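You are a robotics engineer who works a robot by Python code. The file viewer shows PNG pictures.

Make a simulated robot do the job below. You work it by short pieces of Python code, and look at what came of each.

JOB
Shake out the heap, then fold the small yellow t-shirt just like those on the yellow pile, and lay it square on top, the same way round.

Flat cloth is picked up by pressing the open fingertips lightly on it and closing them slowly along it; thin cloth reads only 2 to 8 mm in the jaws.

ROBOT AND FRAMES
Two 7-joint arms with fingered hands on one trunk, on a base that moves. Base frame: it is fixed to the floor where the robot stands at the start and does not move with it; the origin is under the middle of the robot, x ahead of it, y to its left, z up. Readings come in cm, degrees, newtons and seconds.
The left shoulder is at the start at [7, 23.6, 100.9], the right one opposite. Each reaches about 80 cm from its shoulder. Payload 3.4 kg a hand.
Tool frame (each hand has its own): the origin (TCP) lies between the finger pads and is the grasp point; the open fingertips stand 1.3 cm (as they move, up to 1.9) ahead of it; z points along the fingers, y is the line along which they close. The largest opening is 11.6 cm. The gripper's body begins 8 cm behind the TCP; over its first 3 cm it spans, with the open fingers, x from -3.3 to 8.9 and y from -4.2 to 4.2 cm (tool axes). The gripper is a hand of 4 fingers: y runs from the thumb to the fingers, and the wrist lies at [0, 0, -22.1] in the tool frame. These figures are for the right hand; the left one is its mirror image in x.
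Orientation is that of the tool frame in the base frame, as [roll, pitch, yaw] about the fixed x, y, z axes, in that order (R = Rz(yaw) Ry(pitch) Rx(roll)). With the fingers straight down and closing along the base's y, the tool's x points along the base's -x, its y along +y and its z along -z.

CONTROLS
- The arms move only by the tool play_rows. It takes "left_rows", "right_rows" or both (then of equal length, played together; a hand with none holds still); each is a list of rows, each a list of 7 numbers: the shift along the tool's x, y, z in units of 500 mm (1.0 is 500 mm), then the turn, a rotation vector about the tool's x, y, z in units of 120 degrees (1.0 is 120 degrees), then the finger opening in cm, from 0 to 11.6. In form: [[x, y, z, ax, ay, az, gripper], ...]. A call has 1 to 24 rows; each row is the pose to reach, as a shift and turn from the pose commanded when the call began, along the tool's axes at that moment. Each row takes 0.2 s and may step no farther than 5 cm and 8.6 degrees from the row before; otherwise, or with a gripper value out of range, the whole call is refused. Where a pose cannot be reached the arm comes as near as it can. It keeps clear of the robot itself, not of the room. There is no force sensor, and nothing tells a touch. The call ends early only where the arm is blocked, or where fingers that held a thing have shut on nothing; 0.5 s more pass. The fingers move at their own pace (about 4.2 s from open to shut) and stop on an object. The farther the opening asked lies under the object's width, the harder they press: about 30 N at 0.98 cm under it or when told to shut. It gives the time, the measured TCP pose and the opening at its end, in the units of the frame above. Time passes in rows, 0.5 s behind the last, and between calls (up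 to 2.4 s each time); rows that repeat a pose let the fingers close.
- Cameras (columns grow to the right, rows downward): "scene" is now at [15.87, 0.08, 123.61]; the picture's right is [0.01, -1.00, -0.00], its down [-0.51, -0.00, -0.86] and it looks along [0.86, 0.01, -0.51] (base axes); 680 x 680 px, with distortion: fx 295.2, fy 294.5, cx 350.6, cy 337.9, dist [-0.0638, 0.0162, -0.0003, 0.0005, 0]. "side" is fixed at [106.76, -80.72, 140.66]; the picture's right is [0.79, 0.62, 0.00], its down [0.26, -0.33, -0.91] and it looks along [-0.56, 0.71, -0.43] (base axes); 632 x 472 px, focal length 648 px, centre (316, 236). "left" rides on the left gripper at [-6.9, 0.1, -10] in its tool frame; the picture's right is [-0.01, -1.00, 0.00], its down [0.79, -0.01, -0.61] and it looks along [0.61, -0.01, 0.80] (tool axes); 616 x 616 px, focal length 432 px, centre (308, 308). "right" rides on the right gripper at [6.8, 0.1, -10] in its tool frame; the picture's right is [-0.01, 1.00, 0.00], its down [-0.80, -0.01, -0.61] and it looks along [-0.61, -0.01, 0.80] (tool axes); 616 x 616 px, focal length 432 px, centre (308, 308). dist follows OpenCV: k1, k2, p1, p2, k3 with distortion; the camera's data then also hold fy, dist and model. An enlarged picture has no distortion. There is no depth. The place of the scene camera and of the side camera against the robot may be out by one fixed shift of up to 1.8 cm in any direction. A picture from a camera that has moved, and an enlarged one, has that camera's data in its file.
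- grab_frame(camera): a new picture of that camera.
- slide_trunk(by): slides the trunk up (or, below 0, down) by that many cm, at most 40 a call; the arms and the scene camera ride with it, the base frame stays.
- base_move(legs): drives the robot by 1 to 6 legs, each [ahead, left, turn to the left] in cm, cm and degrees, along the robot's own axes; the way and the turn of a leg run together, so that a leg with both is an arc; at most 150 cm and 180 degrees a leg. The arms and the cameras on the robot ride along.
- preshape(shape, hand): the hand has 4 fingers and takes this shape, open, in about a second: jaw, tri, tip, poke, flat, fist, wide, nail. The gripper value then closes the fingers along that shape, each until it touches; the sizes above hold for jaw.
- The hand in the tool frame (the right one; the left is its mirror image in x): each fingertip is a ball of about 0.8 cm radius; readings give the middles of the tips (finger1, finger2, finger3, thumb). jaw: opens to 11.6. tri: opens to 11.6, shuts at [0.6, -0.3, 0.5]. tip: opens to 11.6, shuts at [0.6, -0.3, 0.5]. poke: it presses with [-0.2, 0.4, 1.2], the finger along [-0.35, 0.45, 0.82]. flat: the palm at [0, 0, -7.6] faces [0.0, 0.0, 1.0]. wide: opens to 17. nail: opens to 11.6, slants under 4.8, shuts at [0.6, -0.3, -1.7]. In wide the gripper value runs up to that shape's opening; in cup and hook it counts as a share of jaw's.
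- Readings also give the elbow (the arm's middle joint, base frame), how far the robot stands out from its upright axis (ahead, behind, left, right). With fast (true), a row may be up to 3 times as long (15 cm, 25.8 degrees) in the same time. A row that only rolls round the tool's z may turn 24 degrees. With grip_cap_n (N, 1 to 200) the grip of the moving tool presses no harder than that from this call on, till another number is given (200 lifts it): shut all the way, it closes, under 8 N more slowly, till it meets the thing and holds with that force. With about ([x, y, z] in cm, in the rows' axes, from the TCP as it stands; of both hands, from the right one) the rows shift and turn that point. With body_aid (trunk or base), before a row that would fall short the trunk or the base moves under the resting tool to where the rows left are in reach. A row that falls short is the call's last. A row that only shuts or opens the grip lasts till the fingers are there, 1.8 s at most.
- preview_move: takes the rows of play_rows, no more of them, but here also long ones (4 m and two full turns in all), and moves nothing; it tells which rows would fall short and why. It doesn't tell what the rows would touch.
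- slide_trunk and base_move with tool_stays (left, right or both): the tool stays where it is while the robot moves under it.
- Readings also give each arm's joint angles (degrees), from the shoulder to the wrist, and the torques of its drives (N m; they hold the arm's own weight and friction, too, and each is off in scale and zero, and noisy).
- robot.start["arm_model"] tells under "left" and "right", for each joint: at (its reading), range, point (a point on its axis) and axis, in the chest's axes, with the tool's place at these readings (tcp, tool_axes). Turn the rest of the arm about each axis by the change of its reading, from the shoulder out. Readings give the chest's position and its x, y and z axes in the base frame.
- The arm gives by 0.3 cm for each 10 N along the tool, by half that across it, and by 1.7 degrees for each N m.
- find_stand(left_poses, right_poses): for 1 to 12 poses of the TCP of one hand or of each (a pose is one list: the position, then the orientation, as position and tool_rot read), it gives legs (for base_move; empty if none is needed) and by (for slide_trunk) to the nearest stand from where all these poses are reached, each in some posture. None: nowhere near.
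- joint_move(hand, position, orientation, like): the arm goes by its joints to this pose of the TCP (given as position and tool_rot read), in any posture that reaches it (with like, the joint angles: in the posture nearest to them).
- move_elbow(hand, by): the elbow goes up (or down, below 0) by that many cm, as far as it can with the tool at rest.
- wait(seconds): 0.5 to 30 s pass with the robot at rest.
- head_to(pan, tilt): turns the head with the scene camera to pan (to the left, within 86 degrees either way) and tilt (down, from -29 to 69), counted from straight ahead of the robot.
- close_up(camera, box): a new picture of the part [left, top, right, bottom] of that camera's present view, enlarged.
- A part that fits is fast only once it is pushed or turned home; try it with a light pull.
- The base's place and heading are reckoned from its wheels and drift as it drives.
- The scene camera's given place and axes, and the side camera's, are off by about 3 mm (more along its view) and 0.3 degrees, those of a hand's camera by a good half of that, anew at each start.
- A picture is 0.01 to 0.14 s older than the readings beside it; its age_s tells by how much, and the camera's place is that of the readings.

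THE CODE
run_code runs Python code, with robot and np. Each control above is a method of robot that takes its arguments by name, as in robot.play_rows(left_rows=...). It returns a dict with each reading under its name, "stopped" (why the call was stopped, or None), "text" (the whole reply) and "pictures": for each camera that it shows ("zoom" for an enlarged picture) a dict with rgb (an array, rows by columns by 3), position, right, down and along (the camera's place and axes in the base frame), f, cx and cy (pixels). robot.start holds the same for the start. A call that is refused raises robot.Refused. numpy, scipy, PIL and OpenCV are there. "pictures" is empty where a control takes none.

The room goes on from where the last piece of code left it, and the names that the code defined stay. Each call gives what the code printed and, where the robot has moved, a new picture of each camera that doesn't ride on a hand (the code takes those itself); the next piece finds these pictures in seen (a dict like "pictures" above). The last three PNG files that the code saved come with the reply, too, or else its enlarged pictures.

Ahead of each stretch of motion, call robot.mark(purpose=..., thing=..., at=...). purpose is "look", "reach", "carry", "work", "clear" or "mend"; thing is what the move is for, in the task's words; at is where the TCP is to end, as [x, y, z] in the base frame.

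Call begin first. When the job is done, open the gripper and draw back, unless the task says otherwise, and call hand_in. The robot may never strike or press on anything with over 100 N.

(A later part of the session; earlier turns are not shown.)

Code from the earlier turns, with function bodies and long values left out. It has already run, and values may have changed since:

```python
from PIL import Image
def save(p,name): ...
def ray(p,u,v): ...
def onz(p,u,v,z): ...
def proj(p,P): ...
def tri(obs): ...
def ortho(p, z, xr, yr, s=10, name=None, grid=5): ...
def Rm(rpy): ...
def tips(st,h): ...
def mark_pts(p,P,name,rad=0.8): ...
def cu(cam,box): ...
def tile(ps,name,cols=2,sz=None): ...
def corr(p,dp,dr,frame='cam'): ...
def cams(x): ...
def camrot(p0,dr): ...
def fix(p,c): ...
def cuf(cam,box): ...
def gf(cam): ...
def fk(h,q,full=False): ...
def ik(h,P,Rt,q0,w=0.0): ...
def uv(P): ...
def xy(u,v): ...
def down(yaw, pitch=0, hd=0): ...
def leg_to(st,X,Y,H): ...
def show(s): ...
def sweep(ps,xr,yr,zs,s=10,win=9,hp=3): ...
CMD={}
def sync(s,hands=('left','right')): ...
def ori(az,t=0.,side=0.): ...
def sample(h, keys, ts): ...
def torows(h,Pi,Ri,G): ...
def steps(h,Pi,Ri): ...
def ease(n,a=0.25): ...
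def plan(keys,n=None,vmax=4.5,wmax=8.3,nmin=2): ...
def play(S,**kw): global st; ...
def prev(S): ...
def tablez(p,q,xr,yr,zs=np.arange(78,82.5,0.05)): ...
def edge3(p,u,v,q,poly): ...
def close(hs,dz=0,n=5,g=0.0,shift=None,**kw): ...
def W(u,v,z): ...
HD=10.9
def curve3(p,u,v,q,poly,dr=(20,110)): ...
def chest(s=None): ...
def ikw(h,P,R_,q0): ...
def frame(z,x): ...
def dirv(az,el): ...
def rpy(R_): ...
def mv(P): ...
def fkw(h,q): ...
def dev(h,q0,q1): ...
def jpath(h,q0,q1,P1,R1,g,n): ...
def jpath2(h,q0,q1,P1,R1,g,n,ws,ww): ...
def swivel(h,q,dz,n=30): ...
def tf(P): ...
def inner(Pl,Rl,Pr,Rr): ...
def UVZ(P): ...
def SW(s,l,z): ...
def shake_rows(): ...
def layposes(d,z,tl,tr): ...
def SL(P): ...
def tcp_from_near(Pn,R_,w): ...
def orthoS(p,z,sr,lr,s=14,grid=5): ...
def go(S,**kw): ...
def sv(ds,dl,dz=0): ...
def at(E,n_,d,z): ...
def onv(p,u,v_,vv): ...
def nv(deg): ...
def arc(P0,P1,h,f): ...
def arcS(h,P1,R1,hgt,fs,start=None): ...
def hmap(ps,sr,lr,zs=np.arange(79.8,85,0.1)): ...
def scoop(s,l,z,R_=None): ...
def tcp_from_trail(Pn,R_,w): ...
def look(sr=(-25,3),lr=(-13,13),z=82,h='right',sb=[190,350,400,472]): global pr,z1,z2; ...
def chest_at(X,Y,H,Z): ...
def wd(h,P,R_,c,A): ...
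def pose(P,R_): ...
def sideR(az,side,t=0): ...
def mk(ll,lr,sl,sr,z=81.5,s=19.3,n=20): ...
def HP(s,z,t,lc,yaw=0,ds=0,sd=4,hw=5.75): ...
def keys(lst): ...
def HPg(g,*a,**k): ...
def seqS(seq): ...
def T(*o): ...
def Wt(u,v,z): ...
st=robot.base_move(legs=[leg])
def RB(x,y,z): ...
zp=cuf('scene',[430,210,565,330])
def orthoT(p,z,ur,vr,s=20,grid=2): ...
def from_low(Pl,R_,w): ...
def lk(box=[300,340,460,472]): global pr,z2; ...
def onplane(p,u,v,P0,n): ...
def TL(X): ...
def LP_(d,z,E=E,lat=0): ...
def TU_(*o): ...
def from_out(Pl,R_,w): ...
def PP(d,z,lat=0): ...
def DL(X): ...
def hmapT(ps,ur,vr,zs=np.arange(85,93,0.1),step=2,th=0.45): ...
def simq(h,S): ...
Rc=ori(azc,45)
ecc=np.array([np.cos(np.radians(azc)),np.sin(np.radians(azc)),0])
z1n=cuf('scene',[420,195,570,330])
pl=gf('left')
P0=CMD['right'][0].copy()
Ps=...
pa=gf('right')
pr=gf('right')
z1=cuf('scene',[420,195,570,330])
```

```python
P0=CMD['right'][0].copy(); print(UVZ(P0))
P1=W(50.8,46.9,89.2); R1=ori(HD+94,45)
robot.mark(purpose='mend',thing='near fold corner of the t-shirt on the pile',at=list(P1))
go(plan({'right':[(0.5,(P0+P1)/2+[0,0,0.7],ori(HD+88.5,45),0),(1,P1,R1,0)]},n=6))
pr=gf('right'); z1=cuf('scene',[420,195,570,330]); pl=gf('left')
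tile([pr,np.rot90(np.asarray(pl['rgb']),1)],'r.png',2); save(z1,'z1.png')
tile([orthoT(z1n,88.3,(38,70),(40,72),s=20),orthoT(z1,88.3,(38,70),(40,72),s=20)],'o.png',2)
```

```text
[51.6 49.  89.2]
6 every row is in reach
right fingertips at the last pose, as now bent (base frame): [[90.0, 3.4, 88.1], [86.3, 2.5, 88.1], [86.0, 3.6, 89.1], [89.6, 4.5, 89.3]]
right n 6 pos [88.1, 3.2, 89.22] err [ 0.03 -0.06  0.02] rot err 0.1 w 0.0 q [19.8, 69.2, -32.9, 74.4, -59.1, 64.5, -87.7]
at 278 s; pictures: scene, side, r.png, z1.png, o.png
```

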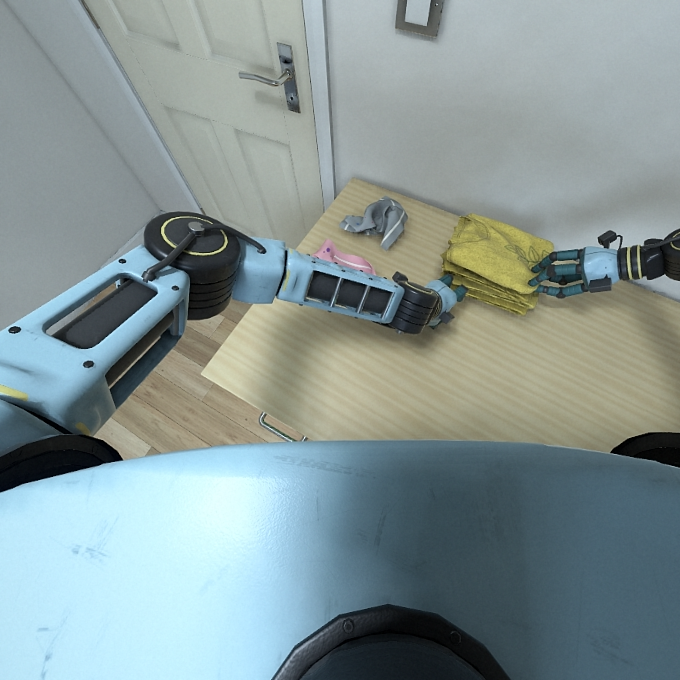

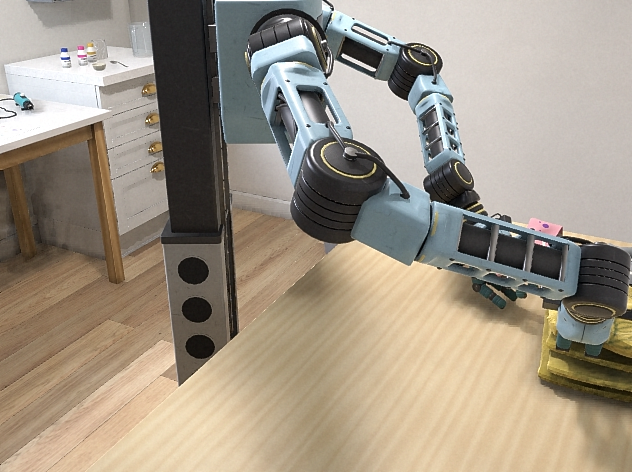

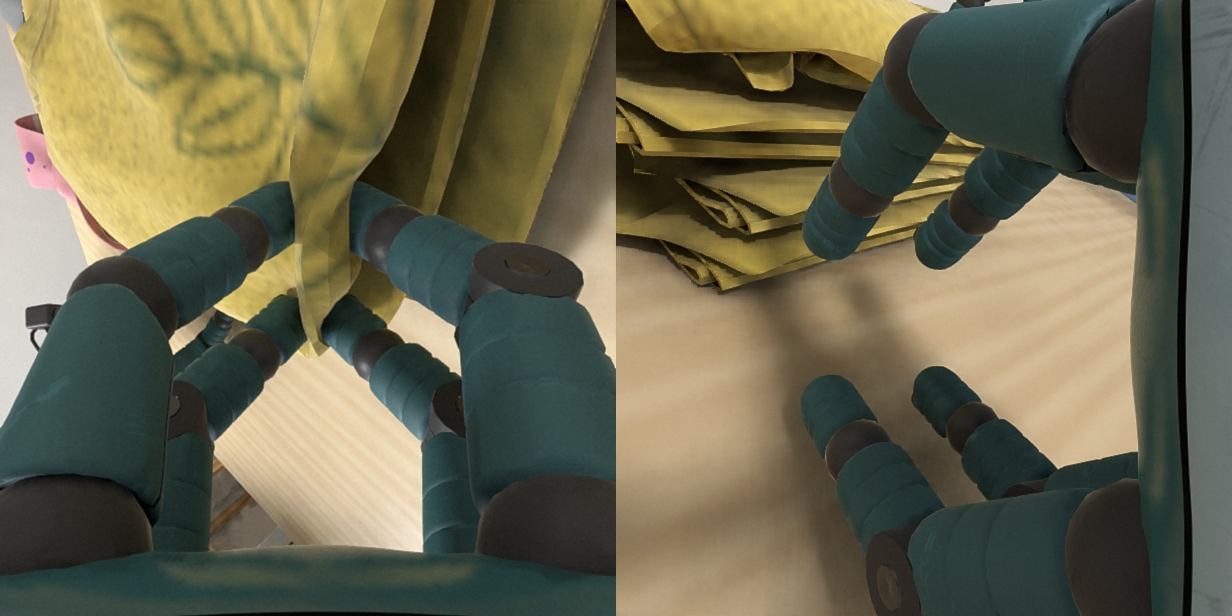

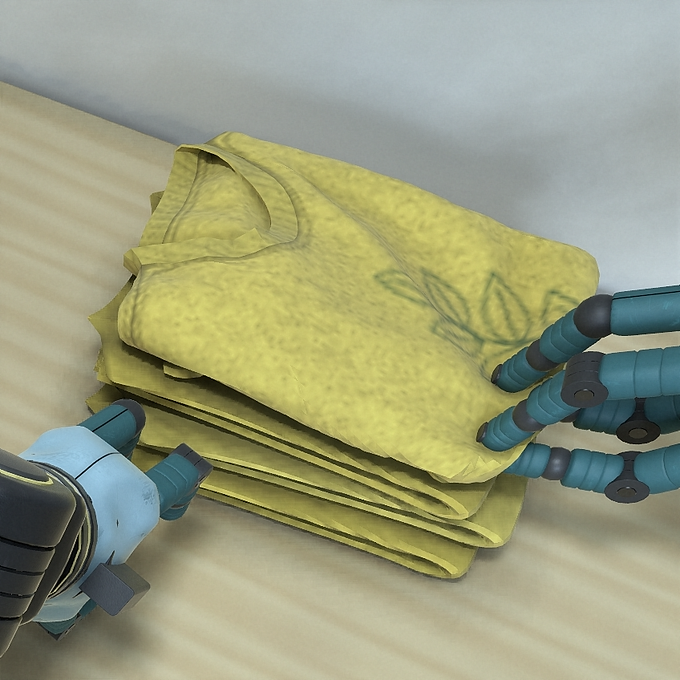

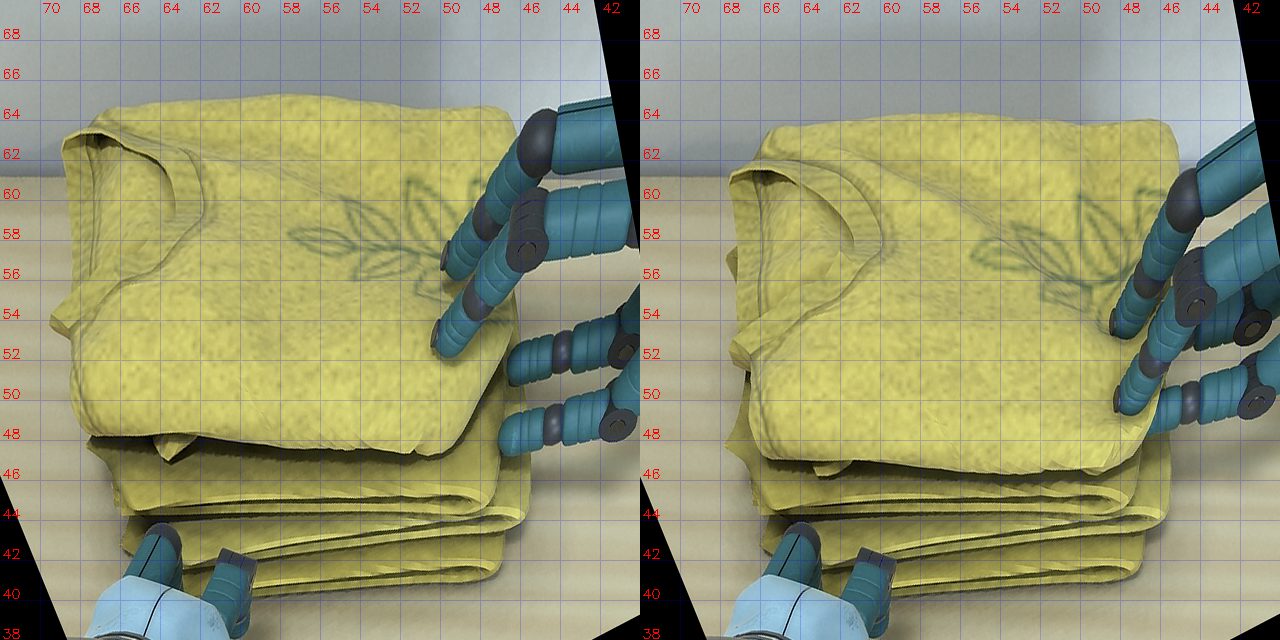

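```python
e4=np.array([np.cos(np.radians(HD+94)),np.sin(np.radians(HD+94)),0])
Pa=W(51.2,47.2,89.1)
robot.mark(purpose='clear',thing='small yellow t-shirt on the pile',at=list(W(49,36,96)))
Ps=np.array([Pa,Pa+[0,0,0.2],Pa+[0,0,0.4]-0.2*e4,Pa+[0,0,0.6]-0.8*e4,Pa+[0,0,0.9]-2*e4,Pa+[0,0,1.5]-4*e4,Pa+[0,0,2.6]-6.5*e4,Pa+[0,0,3.7]-8.5*e4,Pa+[0,0,4.2]-9.5*e4])
go({'right':(Ps,np.array([R1]*9),np.array([0,2.0,2.8,3.2,3.4,3.4,3.4,3.4,3.4]))})
pr=gf('right'); z1=cuf('scene',[420,195,570,330])
save(z1,'z1.png'); save(pr,'r.png')
tile([orthoT(z1,85.0,(38,70),(40,72),s=20),orthoT(z1,88.3,(38,70),(40,72),s=20)],'o.png',2)
for az,t in ((-20,45),(-15,48),(-25,45),(-10,45)):
    R_=ori(HD+az,t); w=7
    def tcp_tip(Pt): return Pt-R_@np.array([1.9,w/2+0.8,0.45])
    S=plan({'left':[(0.45,tcp_tip(W(43,71,86)),R_,w),(0.7,tcp_tip(W(50.5,70.5,85.1)),R_,w),(1,tcp_tip(W(49.5,66,85.1)),R_,w)]},n=16)
    r=robot.preview_move(left_rows=torows('left',*S['left'])); c,A=chest()
    print(az,t,r['text'].split('\n')[0][:200],simq('left',S),wd('left',tcp_tip(W(50.5,70.5,85.1)),R_,c,A),[UVZ(tcp_tip(W(50.5,70.5,85.1))+R_@np.array([a_,b_*(w/2+.8),.45])).tolist() for a_ in (1.9,-1.9) for b_ in (1,-1)])
```

```text
9 every row is in reach
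right fingertips at the last pose, as now bent (base frame): [[92.8, -5.4, 92.2], [89.1, -6.3, 92.2], [88.8, -5.2, 93.2], [92.5, -4.2, 93.4]]
right n 9 pos [90.91, -5.63, 93.25] err [ 0.06 -0.08 -0.05] rot err 0.1 w 3.5 q [17.1, 76.8, -28.5, 65.3, -50.7, 75.5, -97.3]
-20 45 left hand would fall short: row 12, 13, 14, 15, 16 (row 12: the arm would meet the robot's body; short by 0.7 cm and 0.0 degrees; the last pose is in reach with the trunk moved by -5.0 cm; with body_a (array([  67.,  -23.,  -97.,   26., -108.,   27.,    9.]), np.float64(0.01)) 57.79268675349756 [[50.5, 70.5, 85.1], [56.2, 68.4, 91.2], [51.8, 74.1, 85.1], [57.5, 72.0, 91.2]]
-15 48 every row is in reach (array([  73.,  -20., -114.,   36., -118.,   23.,   41.]), np.float64(0.0)) 56.78963203117937 [[50.5, 70.5, 85.1], [56.1, 69.0, 91.5], [51.5, 74.2, 85.1], [57.1, 72.7, 91.5]]
-25 45 left hand would fall short: row 11, 12, 13, 14, 15, 16 (row 11: joint 2 at its end (1 is at the shoulder); short by 0.4 cm and 0.0 degrees; the last pose is in reach with the trunk moved by -5.0 cm; w (array([  65.,  -23.,  -90.,   24., -103.,   28.,   -7.]), np.float64(0.28)) 58.24347159378838 [[50.5, 70.5, 85.1], [56.0, 68.0, 91.2], [52.1, 74.0, 85.1], [57.6, 71.4, 91.2]]
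-10 45 left hand would fall short: row 14, 15, 16 (row 14: the arm would meet the robot's body; short by 0.7 cm and 0.0 degrees; the last pose is in reach with the trunk moved by -15.0 cm; with body_aid the  (array([  69.,  -23., -106.,   31., -122.,   30.,   39.]), np.float64(0.0)) 57.215331886397394 [[50.5, 70.5, 85.1], [56.5, 69.5, 91.2], [51.2, 74.3, 85.1], [57.2, 73.2, 91.2]]
at 280 s; pictures: scene, side, z1.png, r.png, o.png
```

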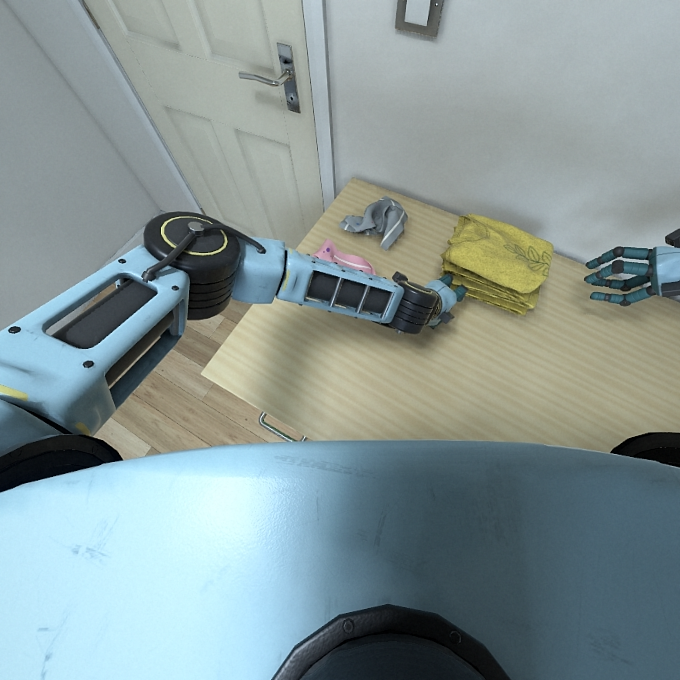

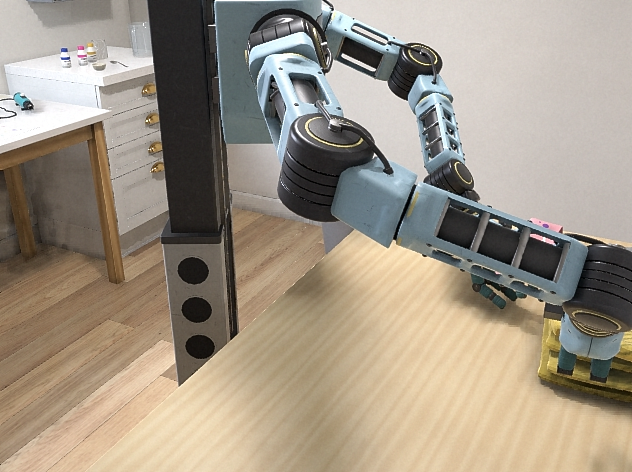

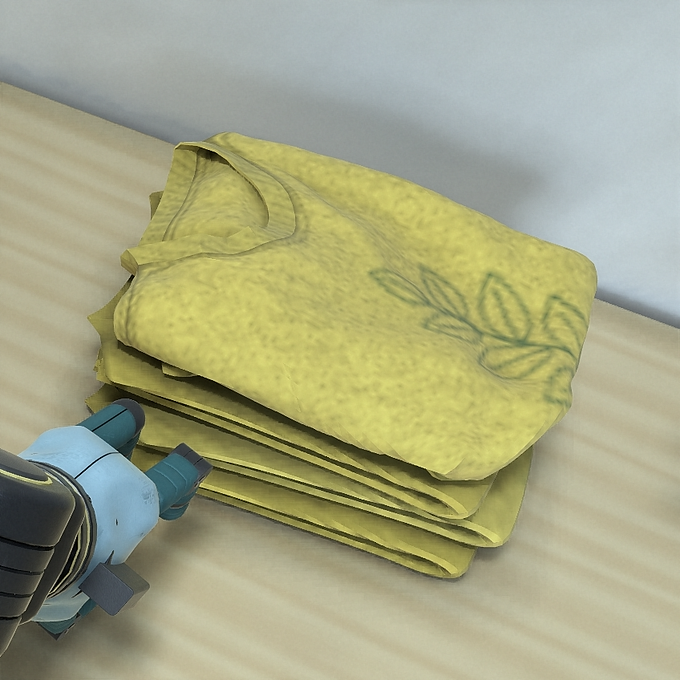

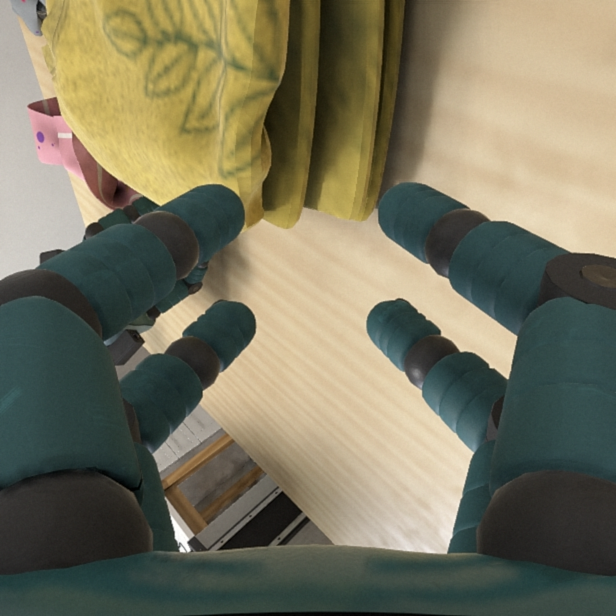

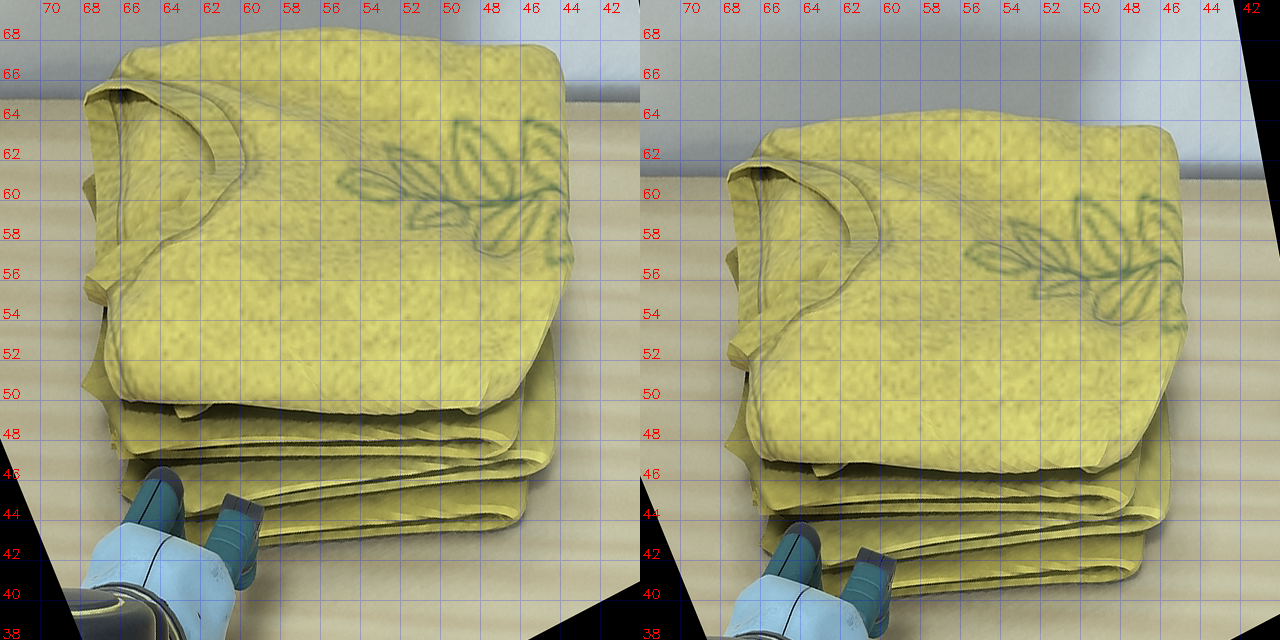

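```python
robot.mark(purpose='mend',thing='top shirt of the yellow pile',at=list(W(53,70,89)))
st=robot.slide_trunk(by=-9,tool_stays='both'); sync(st); show(st)
w=8.0; Rl=ori(HD-12,48)
def tcp_tip(Pt,R_=None): 
    R_=Rl if R_ is None else R_
    return Pt-R_@np.array([1.9,w/2+0.8,0.45])
K=[(0.5,tcp_tip(W(42.5,69.5,85.3)),Rl,w),(0.85,tcp_tip(W(50,70.6,85.1)),Rl,w),(1,tcp_tip(W(51.6,69.8,85.1)),Rl,w)]
r=prev(plan({'left':[(0.8*t,*x) for t,*x in K]+[(1,tcp_tip(W(49.7,65.5,85.1)),Rl,w)]},n=16))
if r['text'].startswith('every'):
    go(plan({'left':K},vmax=2.2))
    print([UVZ(t) for t in tips(st,'left')])
    pl=gf('left'); z1=cuf('scene',[400,150,590,320]); save(z1,'z1.png')
    Image.fromarray(np.rot90(np.asarray(pl['rgb']).astype(np.uint8),1)).save('l.png')
```

```text
stopped None | clock 282.2 | left_position [73.98, 16.35, 84.05] | left_tool_rot [-135.1, 0.2, -99.1] | left_width 3.04 | left_joint angles [82.8, -1.8, -110.6, 89.5, -143.6, 45.2, 72.3] | right_position [90.93, -5.66, 93.34] | right_tool_rot [-135.1, -0.1, 14.9] | right_width 3.5 | right_joint angles [14.6, 86.1, -20.7, 72.5, -46.6, 79.5, -89.7] | robot x, y, heading [25.78, 3.6, 38.7] | chest position [26.17, 3.52, 115.12] | 
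16 every row is in reach
left fingertips at the last pose, as now bent (base frame): [[85.3, 25.2, 86.9], [85.2, 21.4, 86.9], [88.3, 21.3, 90.3], [88.3, 25.1, 90.3]]
16 every row is in reach
left fingertips at the last pose, as now bent (base frame): [[86.3, 29.7, 86.9], [86.2, 25.9, 86.9], [89.3, 25.9, 90.3], [89.4, 29.7, 90.3]]
left n 16 pos [87.42, 27.8, 88.95] err [-0.    0.06 -0.02] rot err 0.0 w 7.99 q [84.0, -12.5, -105.9, 46.8, -112.4, 32.0, 37.6]
[array([52.4, 73.6, 85. ]), array([51.7, 69.9, 85.1]), array([57.9, 68.6, 92.1]), array([58.7, 72.2, 92.1])]
at 287 s; pictures: scene, side, z1.png, l.png
```

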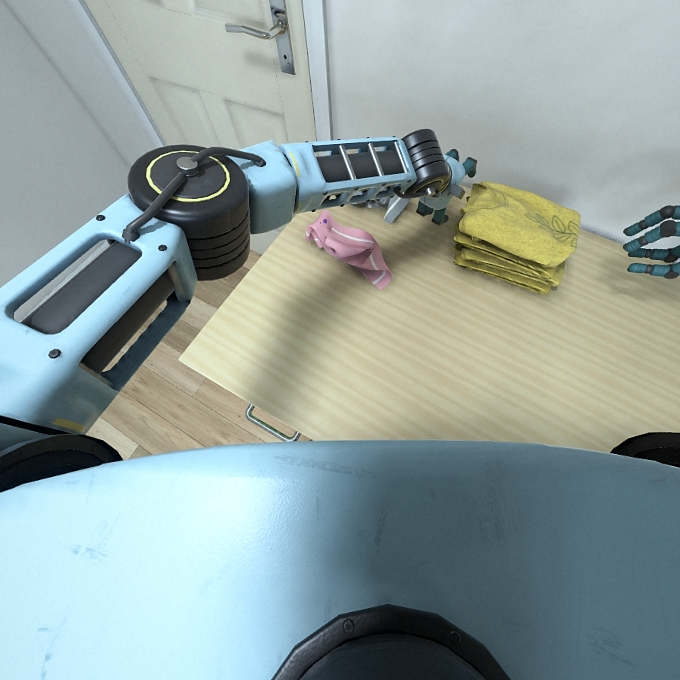

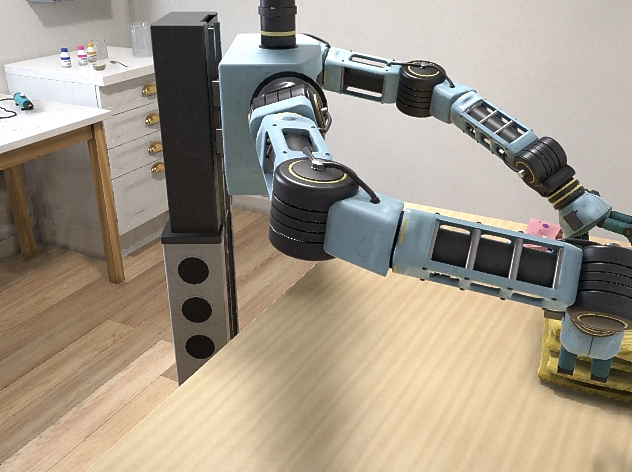

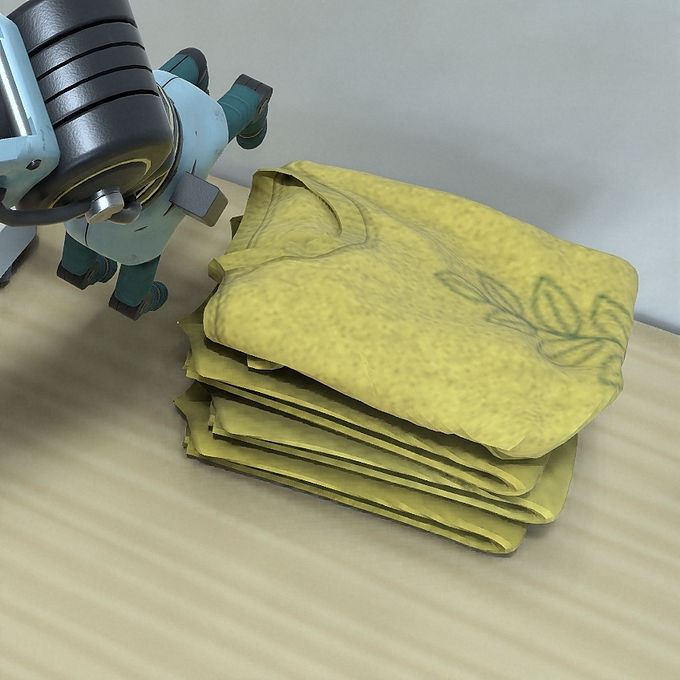

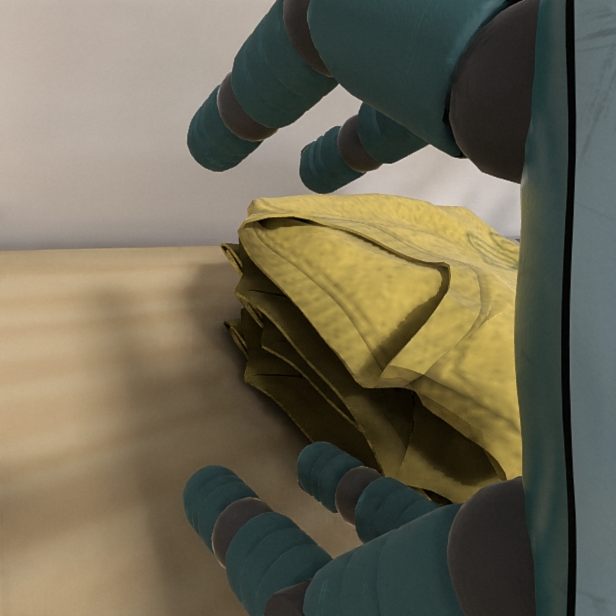

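```python
z1a=z1
robot.mark(purpose='mend',thing='top shirt of the yellow pile',at=list(tcp_tip(W(50.1,66.4,85.1))))
go(plan({'left':[(0.35,tcp_tip(W(51.6,68.8,85.1)),Rl,w),(1,tcp_tip(W(50.5,66.9,85.1)),Rl,w)]},n=6))
print([UVZ(t) for t in tips(st,'left')])
pl=gf('left'); z1=cuf('scene',[400,150,590,320]); save(z1,'z1.png')
tile([orthoT(zp,85.0,(38,70),(40,72),s=20),orthoT(z1,85.0,(38,70),(40,72),s=20)],'o.png',2)
Image.fromarray(np.rot90(np.asarray(pl['rgb']).astype(np.uint8),1)).save('l.png')
```

```text
6 every row is in reach
left fingertips at the last pose, as now bent (base frame): [[84.1, 26.7, 85.0], [84.0, 22.9, 85.0], [90.4, 22.8, 92.2], [90.5, 26.6, 92.2]]
left n 6 pos [86.92, 24.79, 88.97] err [0.03 0.1  0.  ] rot err 0.1 w 7.99 q [85.4, -14.5, -108.6, 49.8, -116.0, 33.0, 46.1]
[array([51.4, 70.7, 85.1]), array([50.5, 67. , 85.2]), array([56.8, 65.7, 92.2]), array([57.6, 69.4, 92.2])]
at 288 s; pictures: scene, side, z1.png, o.png, l.png
```

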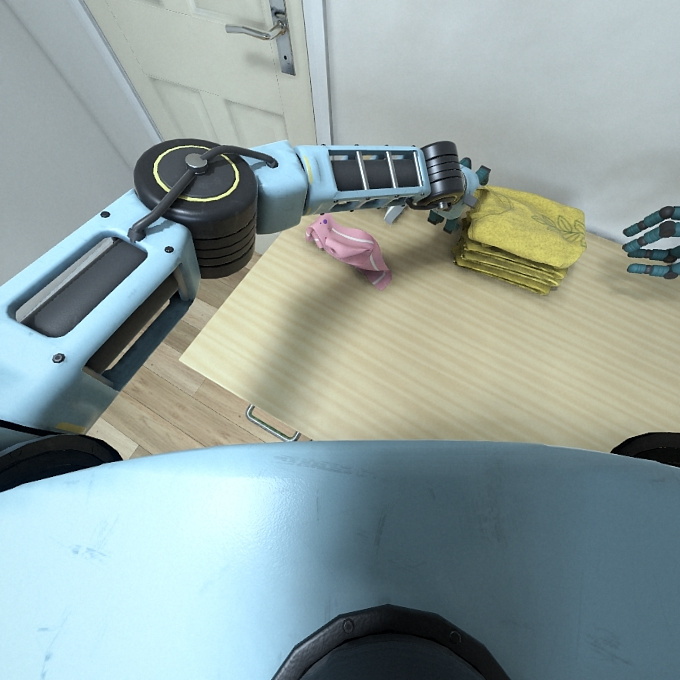

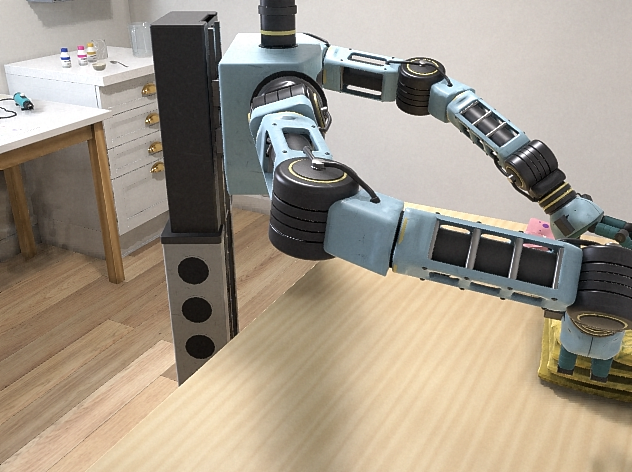

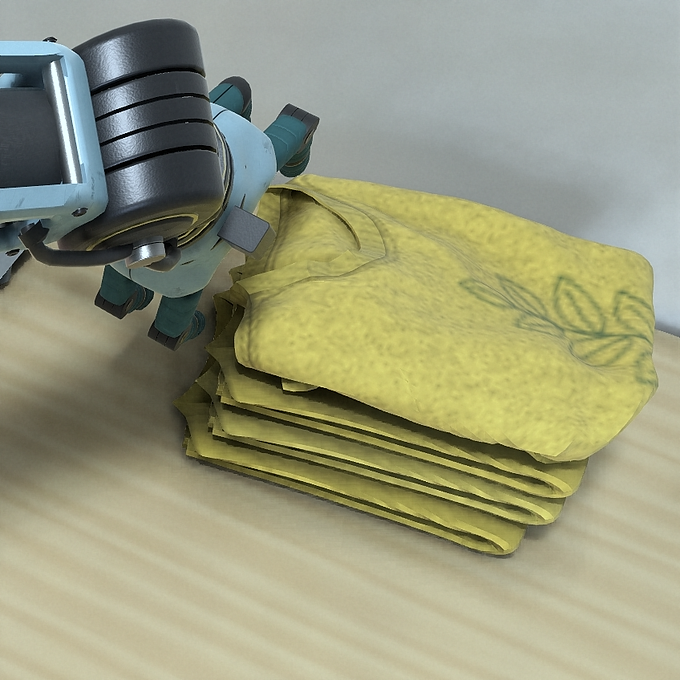

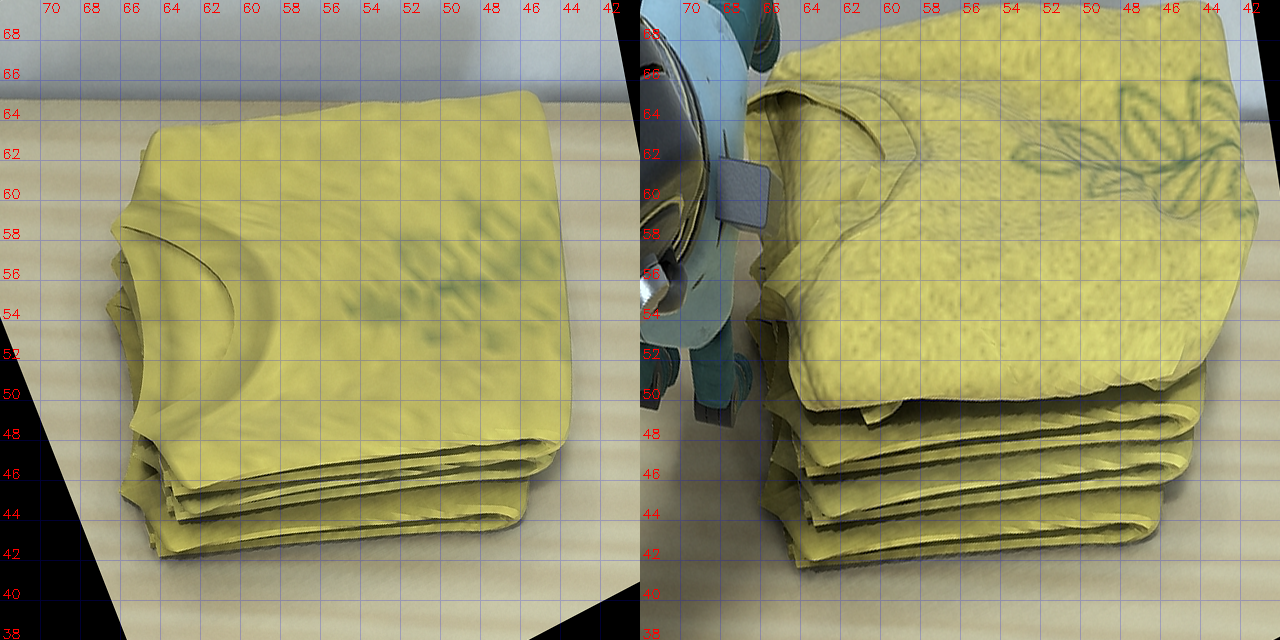

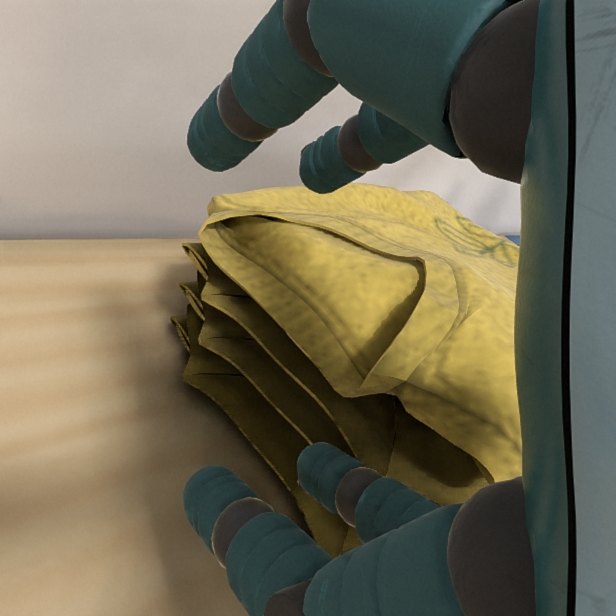

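```python
pr=gf('right'); za=cuf('left',[250,130,460,520]); zr=cuf('right',[0,0,420,300]); z1=cuf('scene',[440,175,600,300])
Image.fromarray(np.rot90(np.asarray(za['rgb']).astype(np.uint8),1)).resize((924,924)).save('l.png')
tile([zr,z1],'r.png',2)
print(UVZ(za['position']),UVZ(zr['position']),UVZ(z1['position']))
```

```text
[47.9 76.6 95.7] [ 59.2  31.  100.4] [  0.5  65.3 131.1]
at 288 s; pictures: l.png, r.png
```

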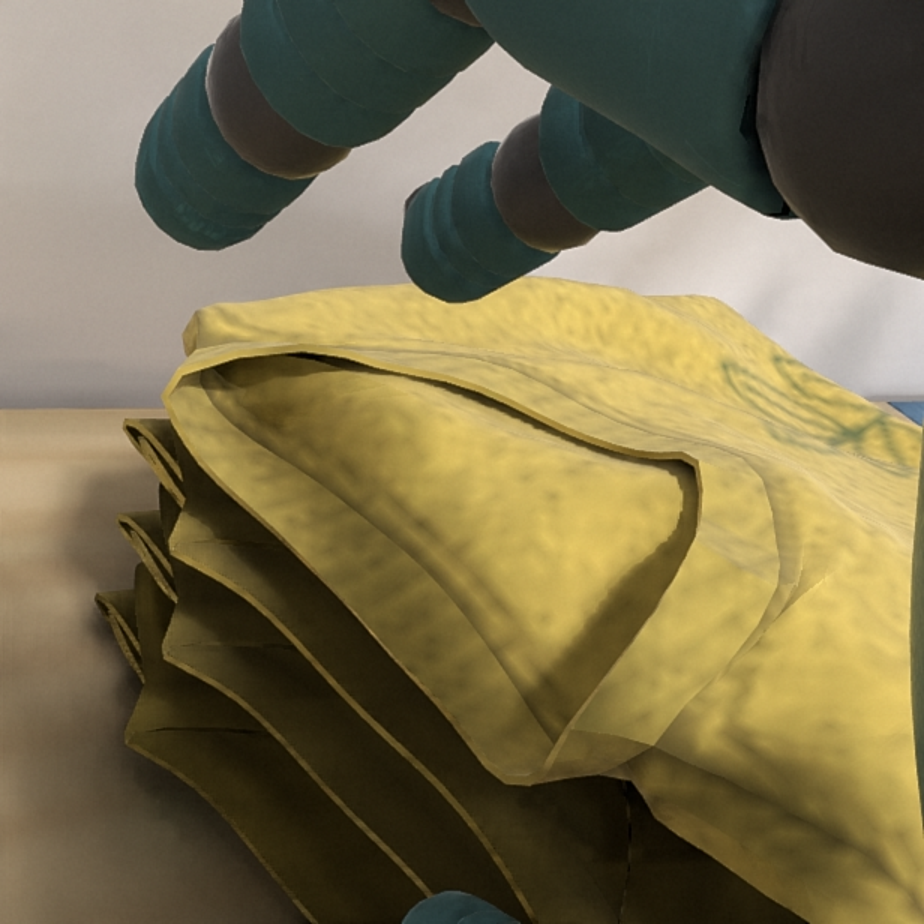

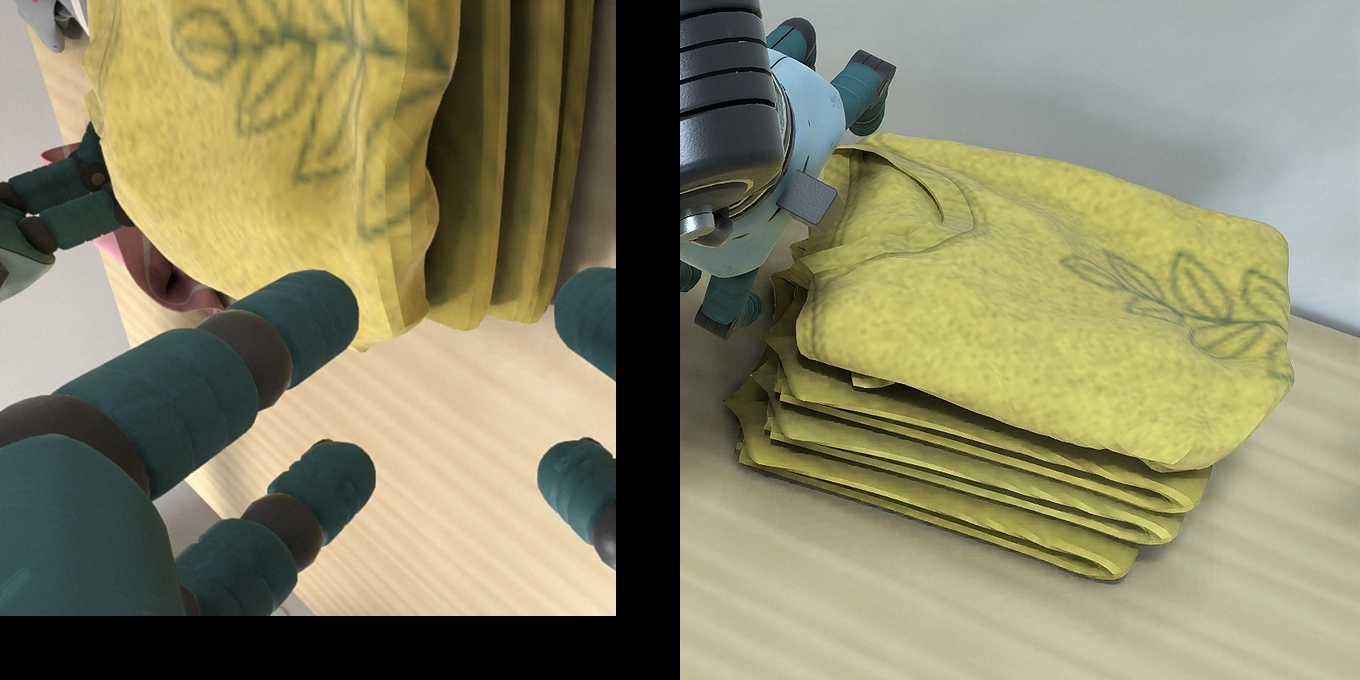

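```python
def LZ(x,y): return (za,615-y/1.5,x/1.5)
for nm,o in (('collar far tip',[LZ(165,400),(z1,153,148)]),('collar near tip',[LZ(515,783),(z1,115,258)]),('neck front',[LZ(697,462),(z1,262,220)]),('far shoulder',[LZ(195,315),(z1,198,134)]),
    ('leaf far',[LZ(722,362),(z1,497,253)]),('leaf far2',[LZ(772,355),(z1,563,271)]),('far fold corner',[LZ(715,297),(z1,597,226)]),
    ('print top',[(zr,172,22),(z1,380,258)]),('near leaf1',[(zr,238,134),(z1,448,311)]),('near leaf2',[(zr,297,180),(z1,515,345)]),('near leaf3',[(zr,364,238),(z1,588,374)]),('stem',[(zr,350,45),(z1,552,322)]),('near corner',[(zr,362,351),(z1,470,458)]),
    ('slab near fold',[(zr,470,330),(z1,512,510)]),('slab2 near fold',[(zr,535,323),(z1,487,541)])):
    print(nm,TU_(*o))
tile([orthoT(z1,z,(40,70),(39,69),s=20) for z in (88,89.5)],'o.png',2)
```

```text
collar far tip (array([60.6, 66.7, 87.3]), [0.52, 0.52])
collar near tip (array([51.8, 66.2, 87.5]), [0.64, 0.64])
neck front (array([54.5, 60.5, 90.2]), [0.45, 0.45])
far shoulder (array([62.8, 64.9, 87.5]), [0.34, 0.34])
leaf far (array([59.9, 49.5, 88.6]), [0.32, 0.32])
leaf far2 (array([59.9, 46.5, 88.8]), [0.28, 0.28])
far fold corner (array([63. , 45.8, 89.2]), [0.42, 0.42])
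print top (array([56.4, 54.7, 89.4]), [0.01, 0.01])
near leaf1 (array([53.9, 51.1, 89.8]), [0.13, 0.13])
near leaf2 (array([53.2, 47.9, 89.8]), [0.1, 0.1])
near leaf3 (array([52.6, 44.7, 90. ]), [0.22, 0.22])
stem (array([56.7, 46.3, 88.8]), [0.08, 0.08])
near corner (array([47.2, 47.6, 88.2]), [0.38, 0.38])
slab near fold (array([48.3, 44.4, 85.6]), [0.05, 0.05])
slab2 near fold (array([48.2, 43.7, 83.2]), [0.37, 0.37])
at 288 s; pictures: o.png
```

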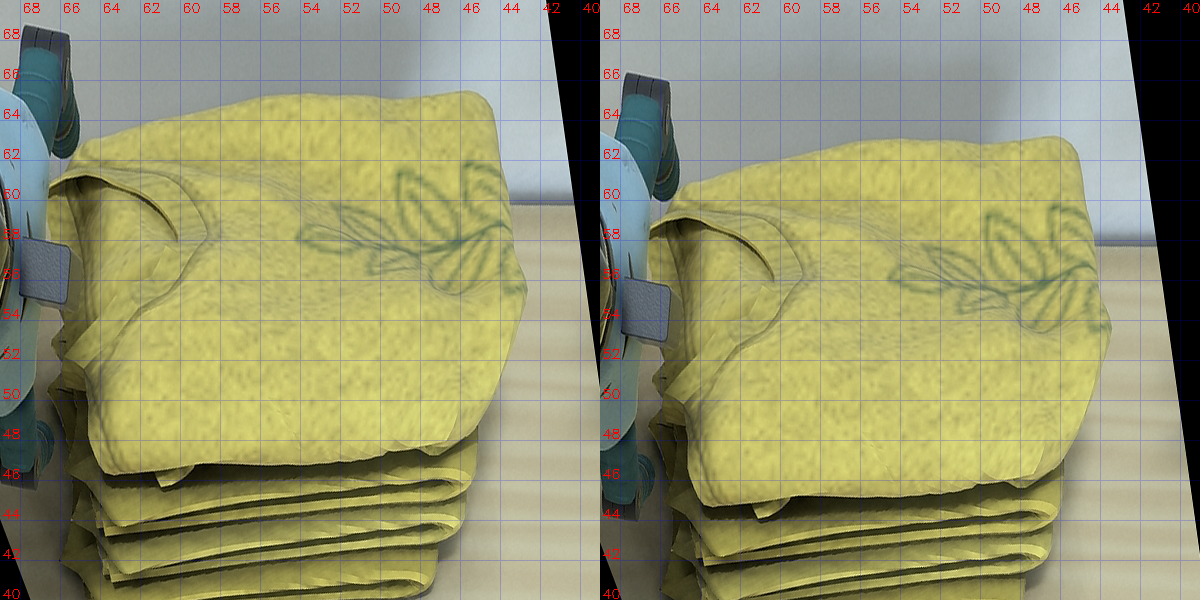

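```python
Rv=ori(HD+94,0)
PL0=CMD['left'][0].copy(); dv=lambda du,dv_,dz=0: W(du,dv_,dz)-W(0,0,0)
robot.mark(purpose='work',thing='small yellow t-shirt on the pile',at=list(W(53.3,53.3,88.8)))
K={'left':[(0.2,PL0+dv(-1.5,2.2,0.6),Rl,w),(0.45,PL0+dv(-9,3.5,6),ori(HD-5,42),w),(1,W(20,80,100),ori(HD+15,15),w)],
   'right':[(0.5,W(52,46,96.5),ori(HD+94,18),8),(1,W(53.3,53.3,93.5),Rv,8)]}
go(plan(K,vmax=3.2))
go(plan({'right':[(1,W(53.3,53.3,88.75),Rv,8)]},n=6))
print([UVZ(t) for t in tips(st,'right')])
z1=cuf('scene',[440,175,600,300]); pr=gf('right'); tile([pr,z1],'r.png',2)
```

```text
22 every row is in reach
left fingertips at the last pose, as now bent (base frame): [[46.6, 29.8, 98.1], [48.3, 26.3, 98.3], [56.6, 30.4, 100.7], [55.0, 33.8, 100.6]]
right fingertips at the last pose, as now bent (base frame): [[91.7, 8.1, 93.1], [88.0, 7.2, 93.1], [86.7, 12.0, 93.1], [90.4, 13.0, 93.1]]
left n 22 pos [51.52, 30.04, 99.89] err [-0.02  0.13 -0.11] rot err 0.2 w 7.99 q [113.1, 33.5, -96.7, 128.8, -86.3, 80.5, 82.4]
right n 22 pos [89.2, 10.08, 93.51] err [-0.11  0.06  0.01] rot err 0.2 w 7.85 q [63.9, 50.2, -49.2, 81.4, -109.8, 106.4, -43.8]
6 every row is in reach
right fingertips at the last pose, as now bent (base frame): [[92.3, 5.9, 88.3], [88.6, 4.9, 88.3], [86.1, 14.2, 88.3], [89.8, 15.2, 88.3]]
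right n 6 pos [89.2, 10.13, 88.95] err [-0.11  0.11  0.2 ] rot err 0.3 w 7.82 q [59.4, 50.3, -50.8, 80.7, -111.3, 100.3, -44.4]
[array([55.5, 48.8, 88.6]), array([51.6, 48.6, 88.5]), array([51. , 58.1, 88.6]), array([54.8, 58.4, 88.6])]
at 296 s; pictures: scene, side, r.png
```

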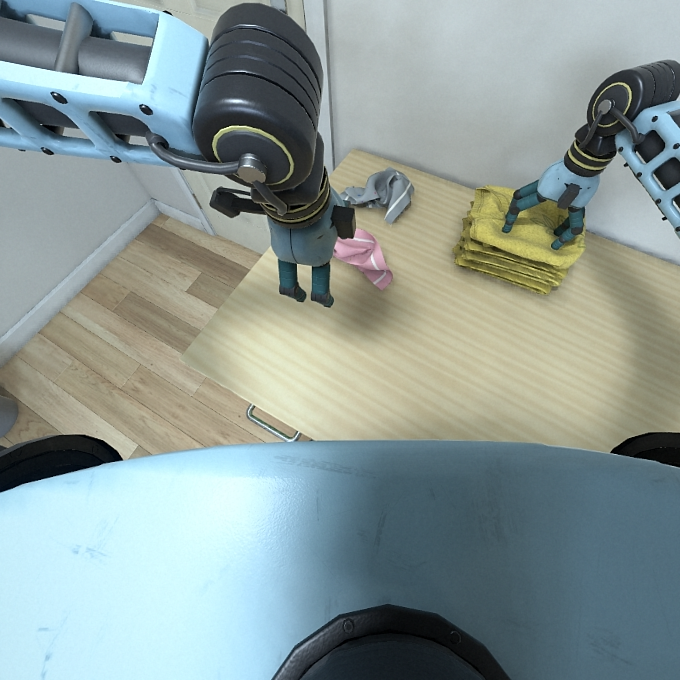

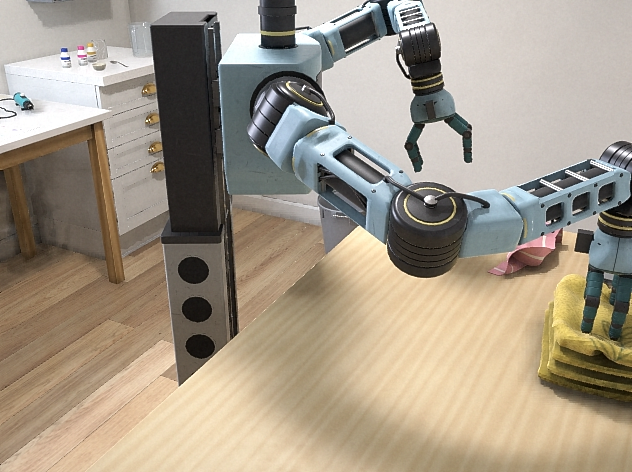

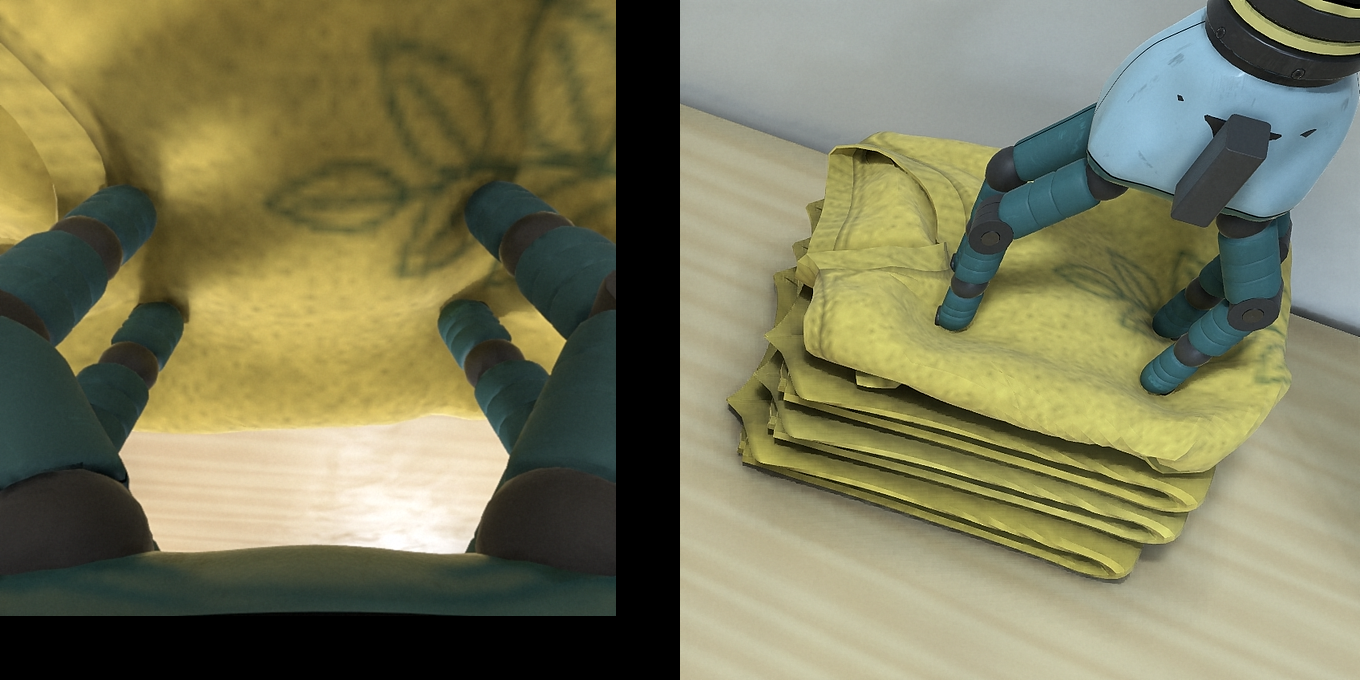

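```python
robot.mark(purpose='clear',thing='small yellow t-shirt on the pile',at=list(W(32,30,101)))
Rw=ori(HD+90,8)
go(plan({'right':[(0.4,W(53.3,53.3,93),Rv,8),(1,W(52,50,101),Rw,11.6)]},n=9))
z1=cuf('scene',[440,175,600,300]); pr=gf('right'); z2=cuf('side',[520,255,632,410]); tile([pr,z1],'r.png',2); save(z2,'l.png')
tile([orthoT(pr,88.5,(40,70),(39,69),s=20),orthoT(z1,88.5,(40,70),(39,69),s=20)],'o.png',2)
print(UVZ(pr['position']))
```

```text
9 every row is in reach
right fingertips at the last pose, as now bent (base frame): [[91.4, 2.3, 99.9], [87.6, 1.7, 99.9], [85.8, 10.9, 101.3], [89.5, 11.6, 101.2]]
right n 9 pos [88.59, 6.61, 101.02] err [-0.07  0.08  0.02] rot err 0.3 w 11.58 q [70.8, 61.4, -49.2, 87.0, -95.4, 106.9, -40.3]
[ 58.8  48.7 110.9]
at 298 s; pictures: scene, side, r.png, l.png, o.png
```

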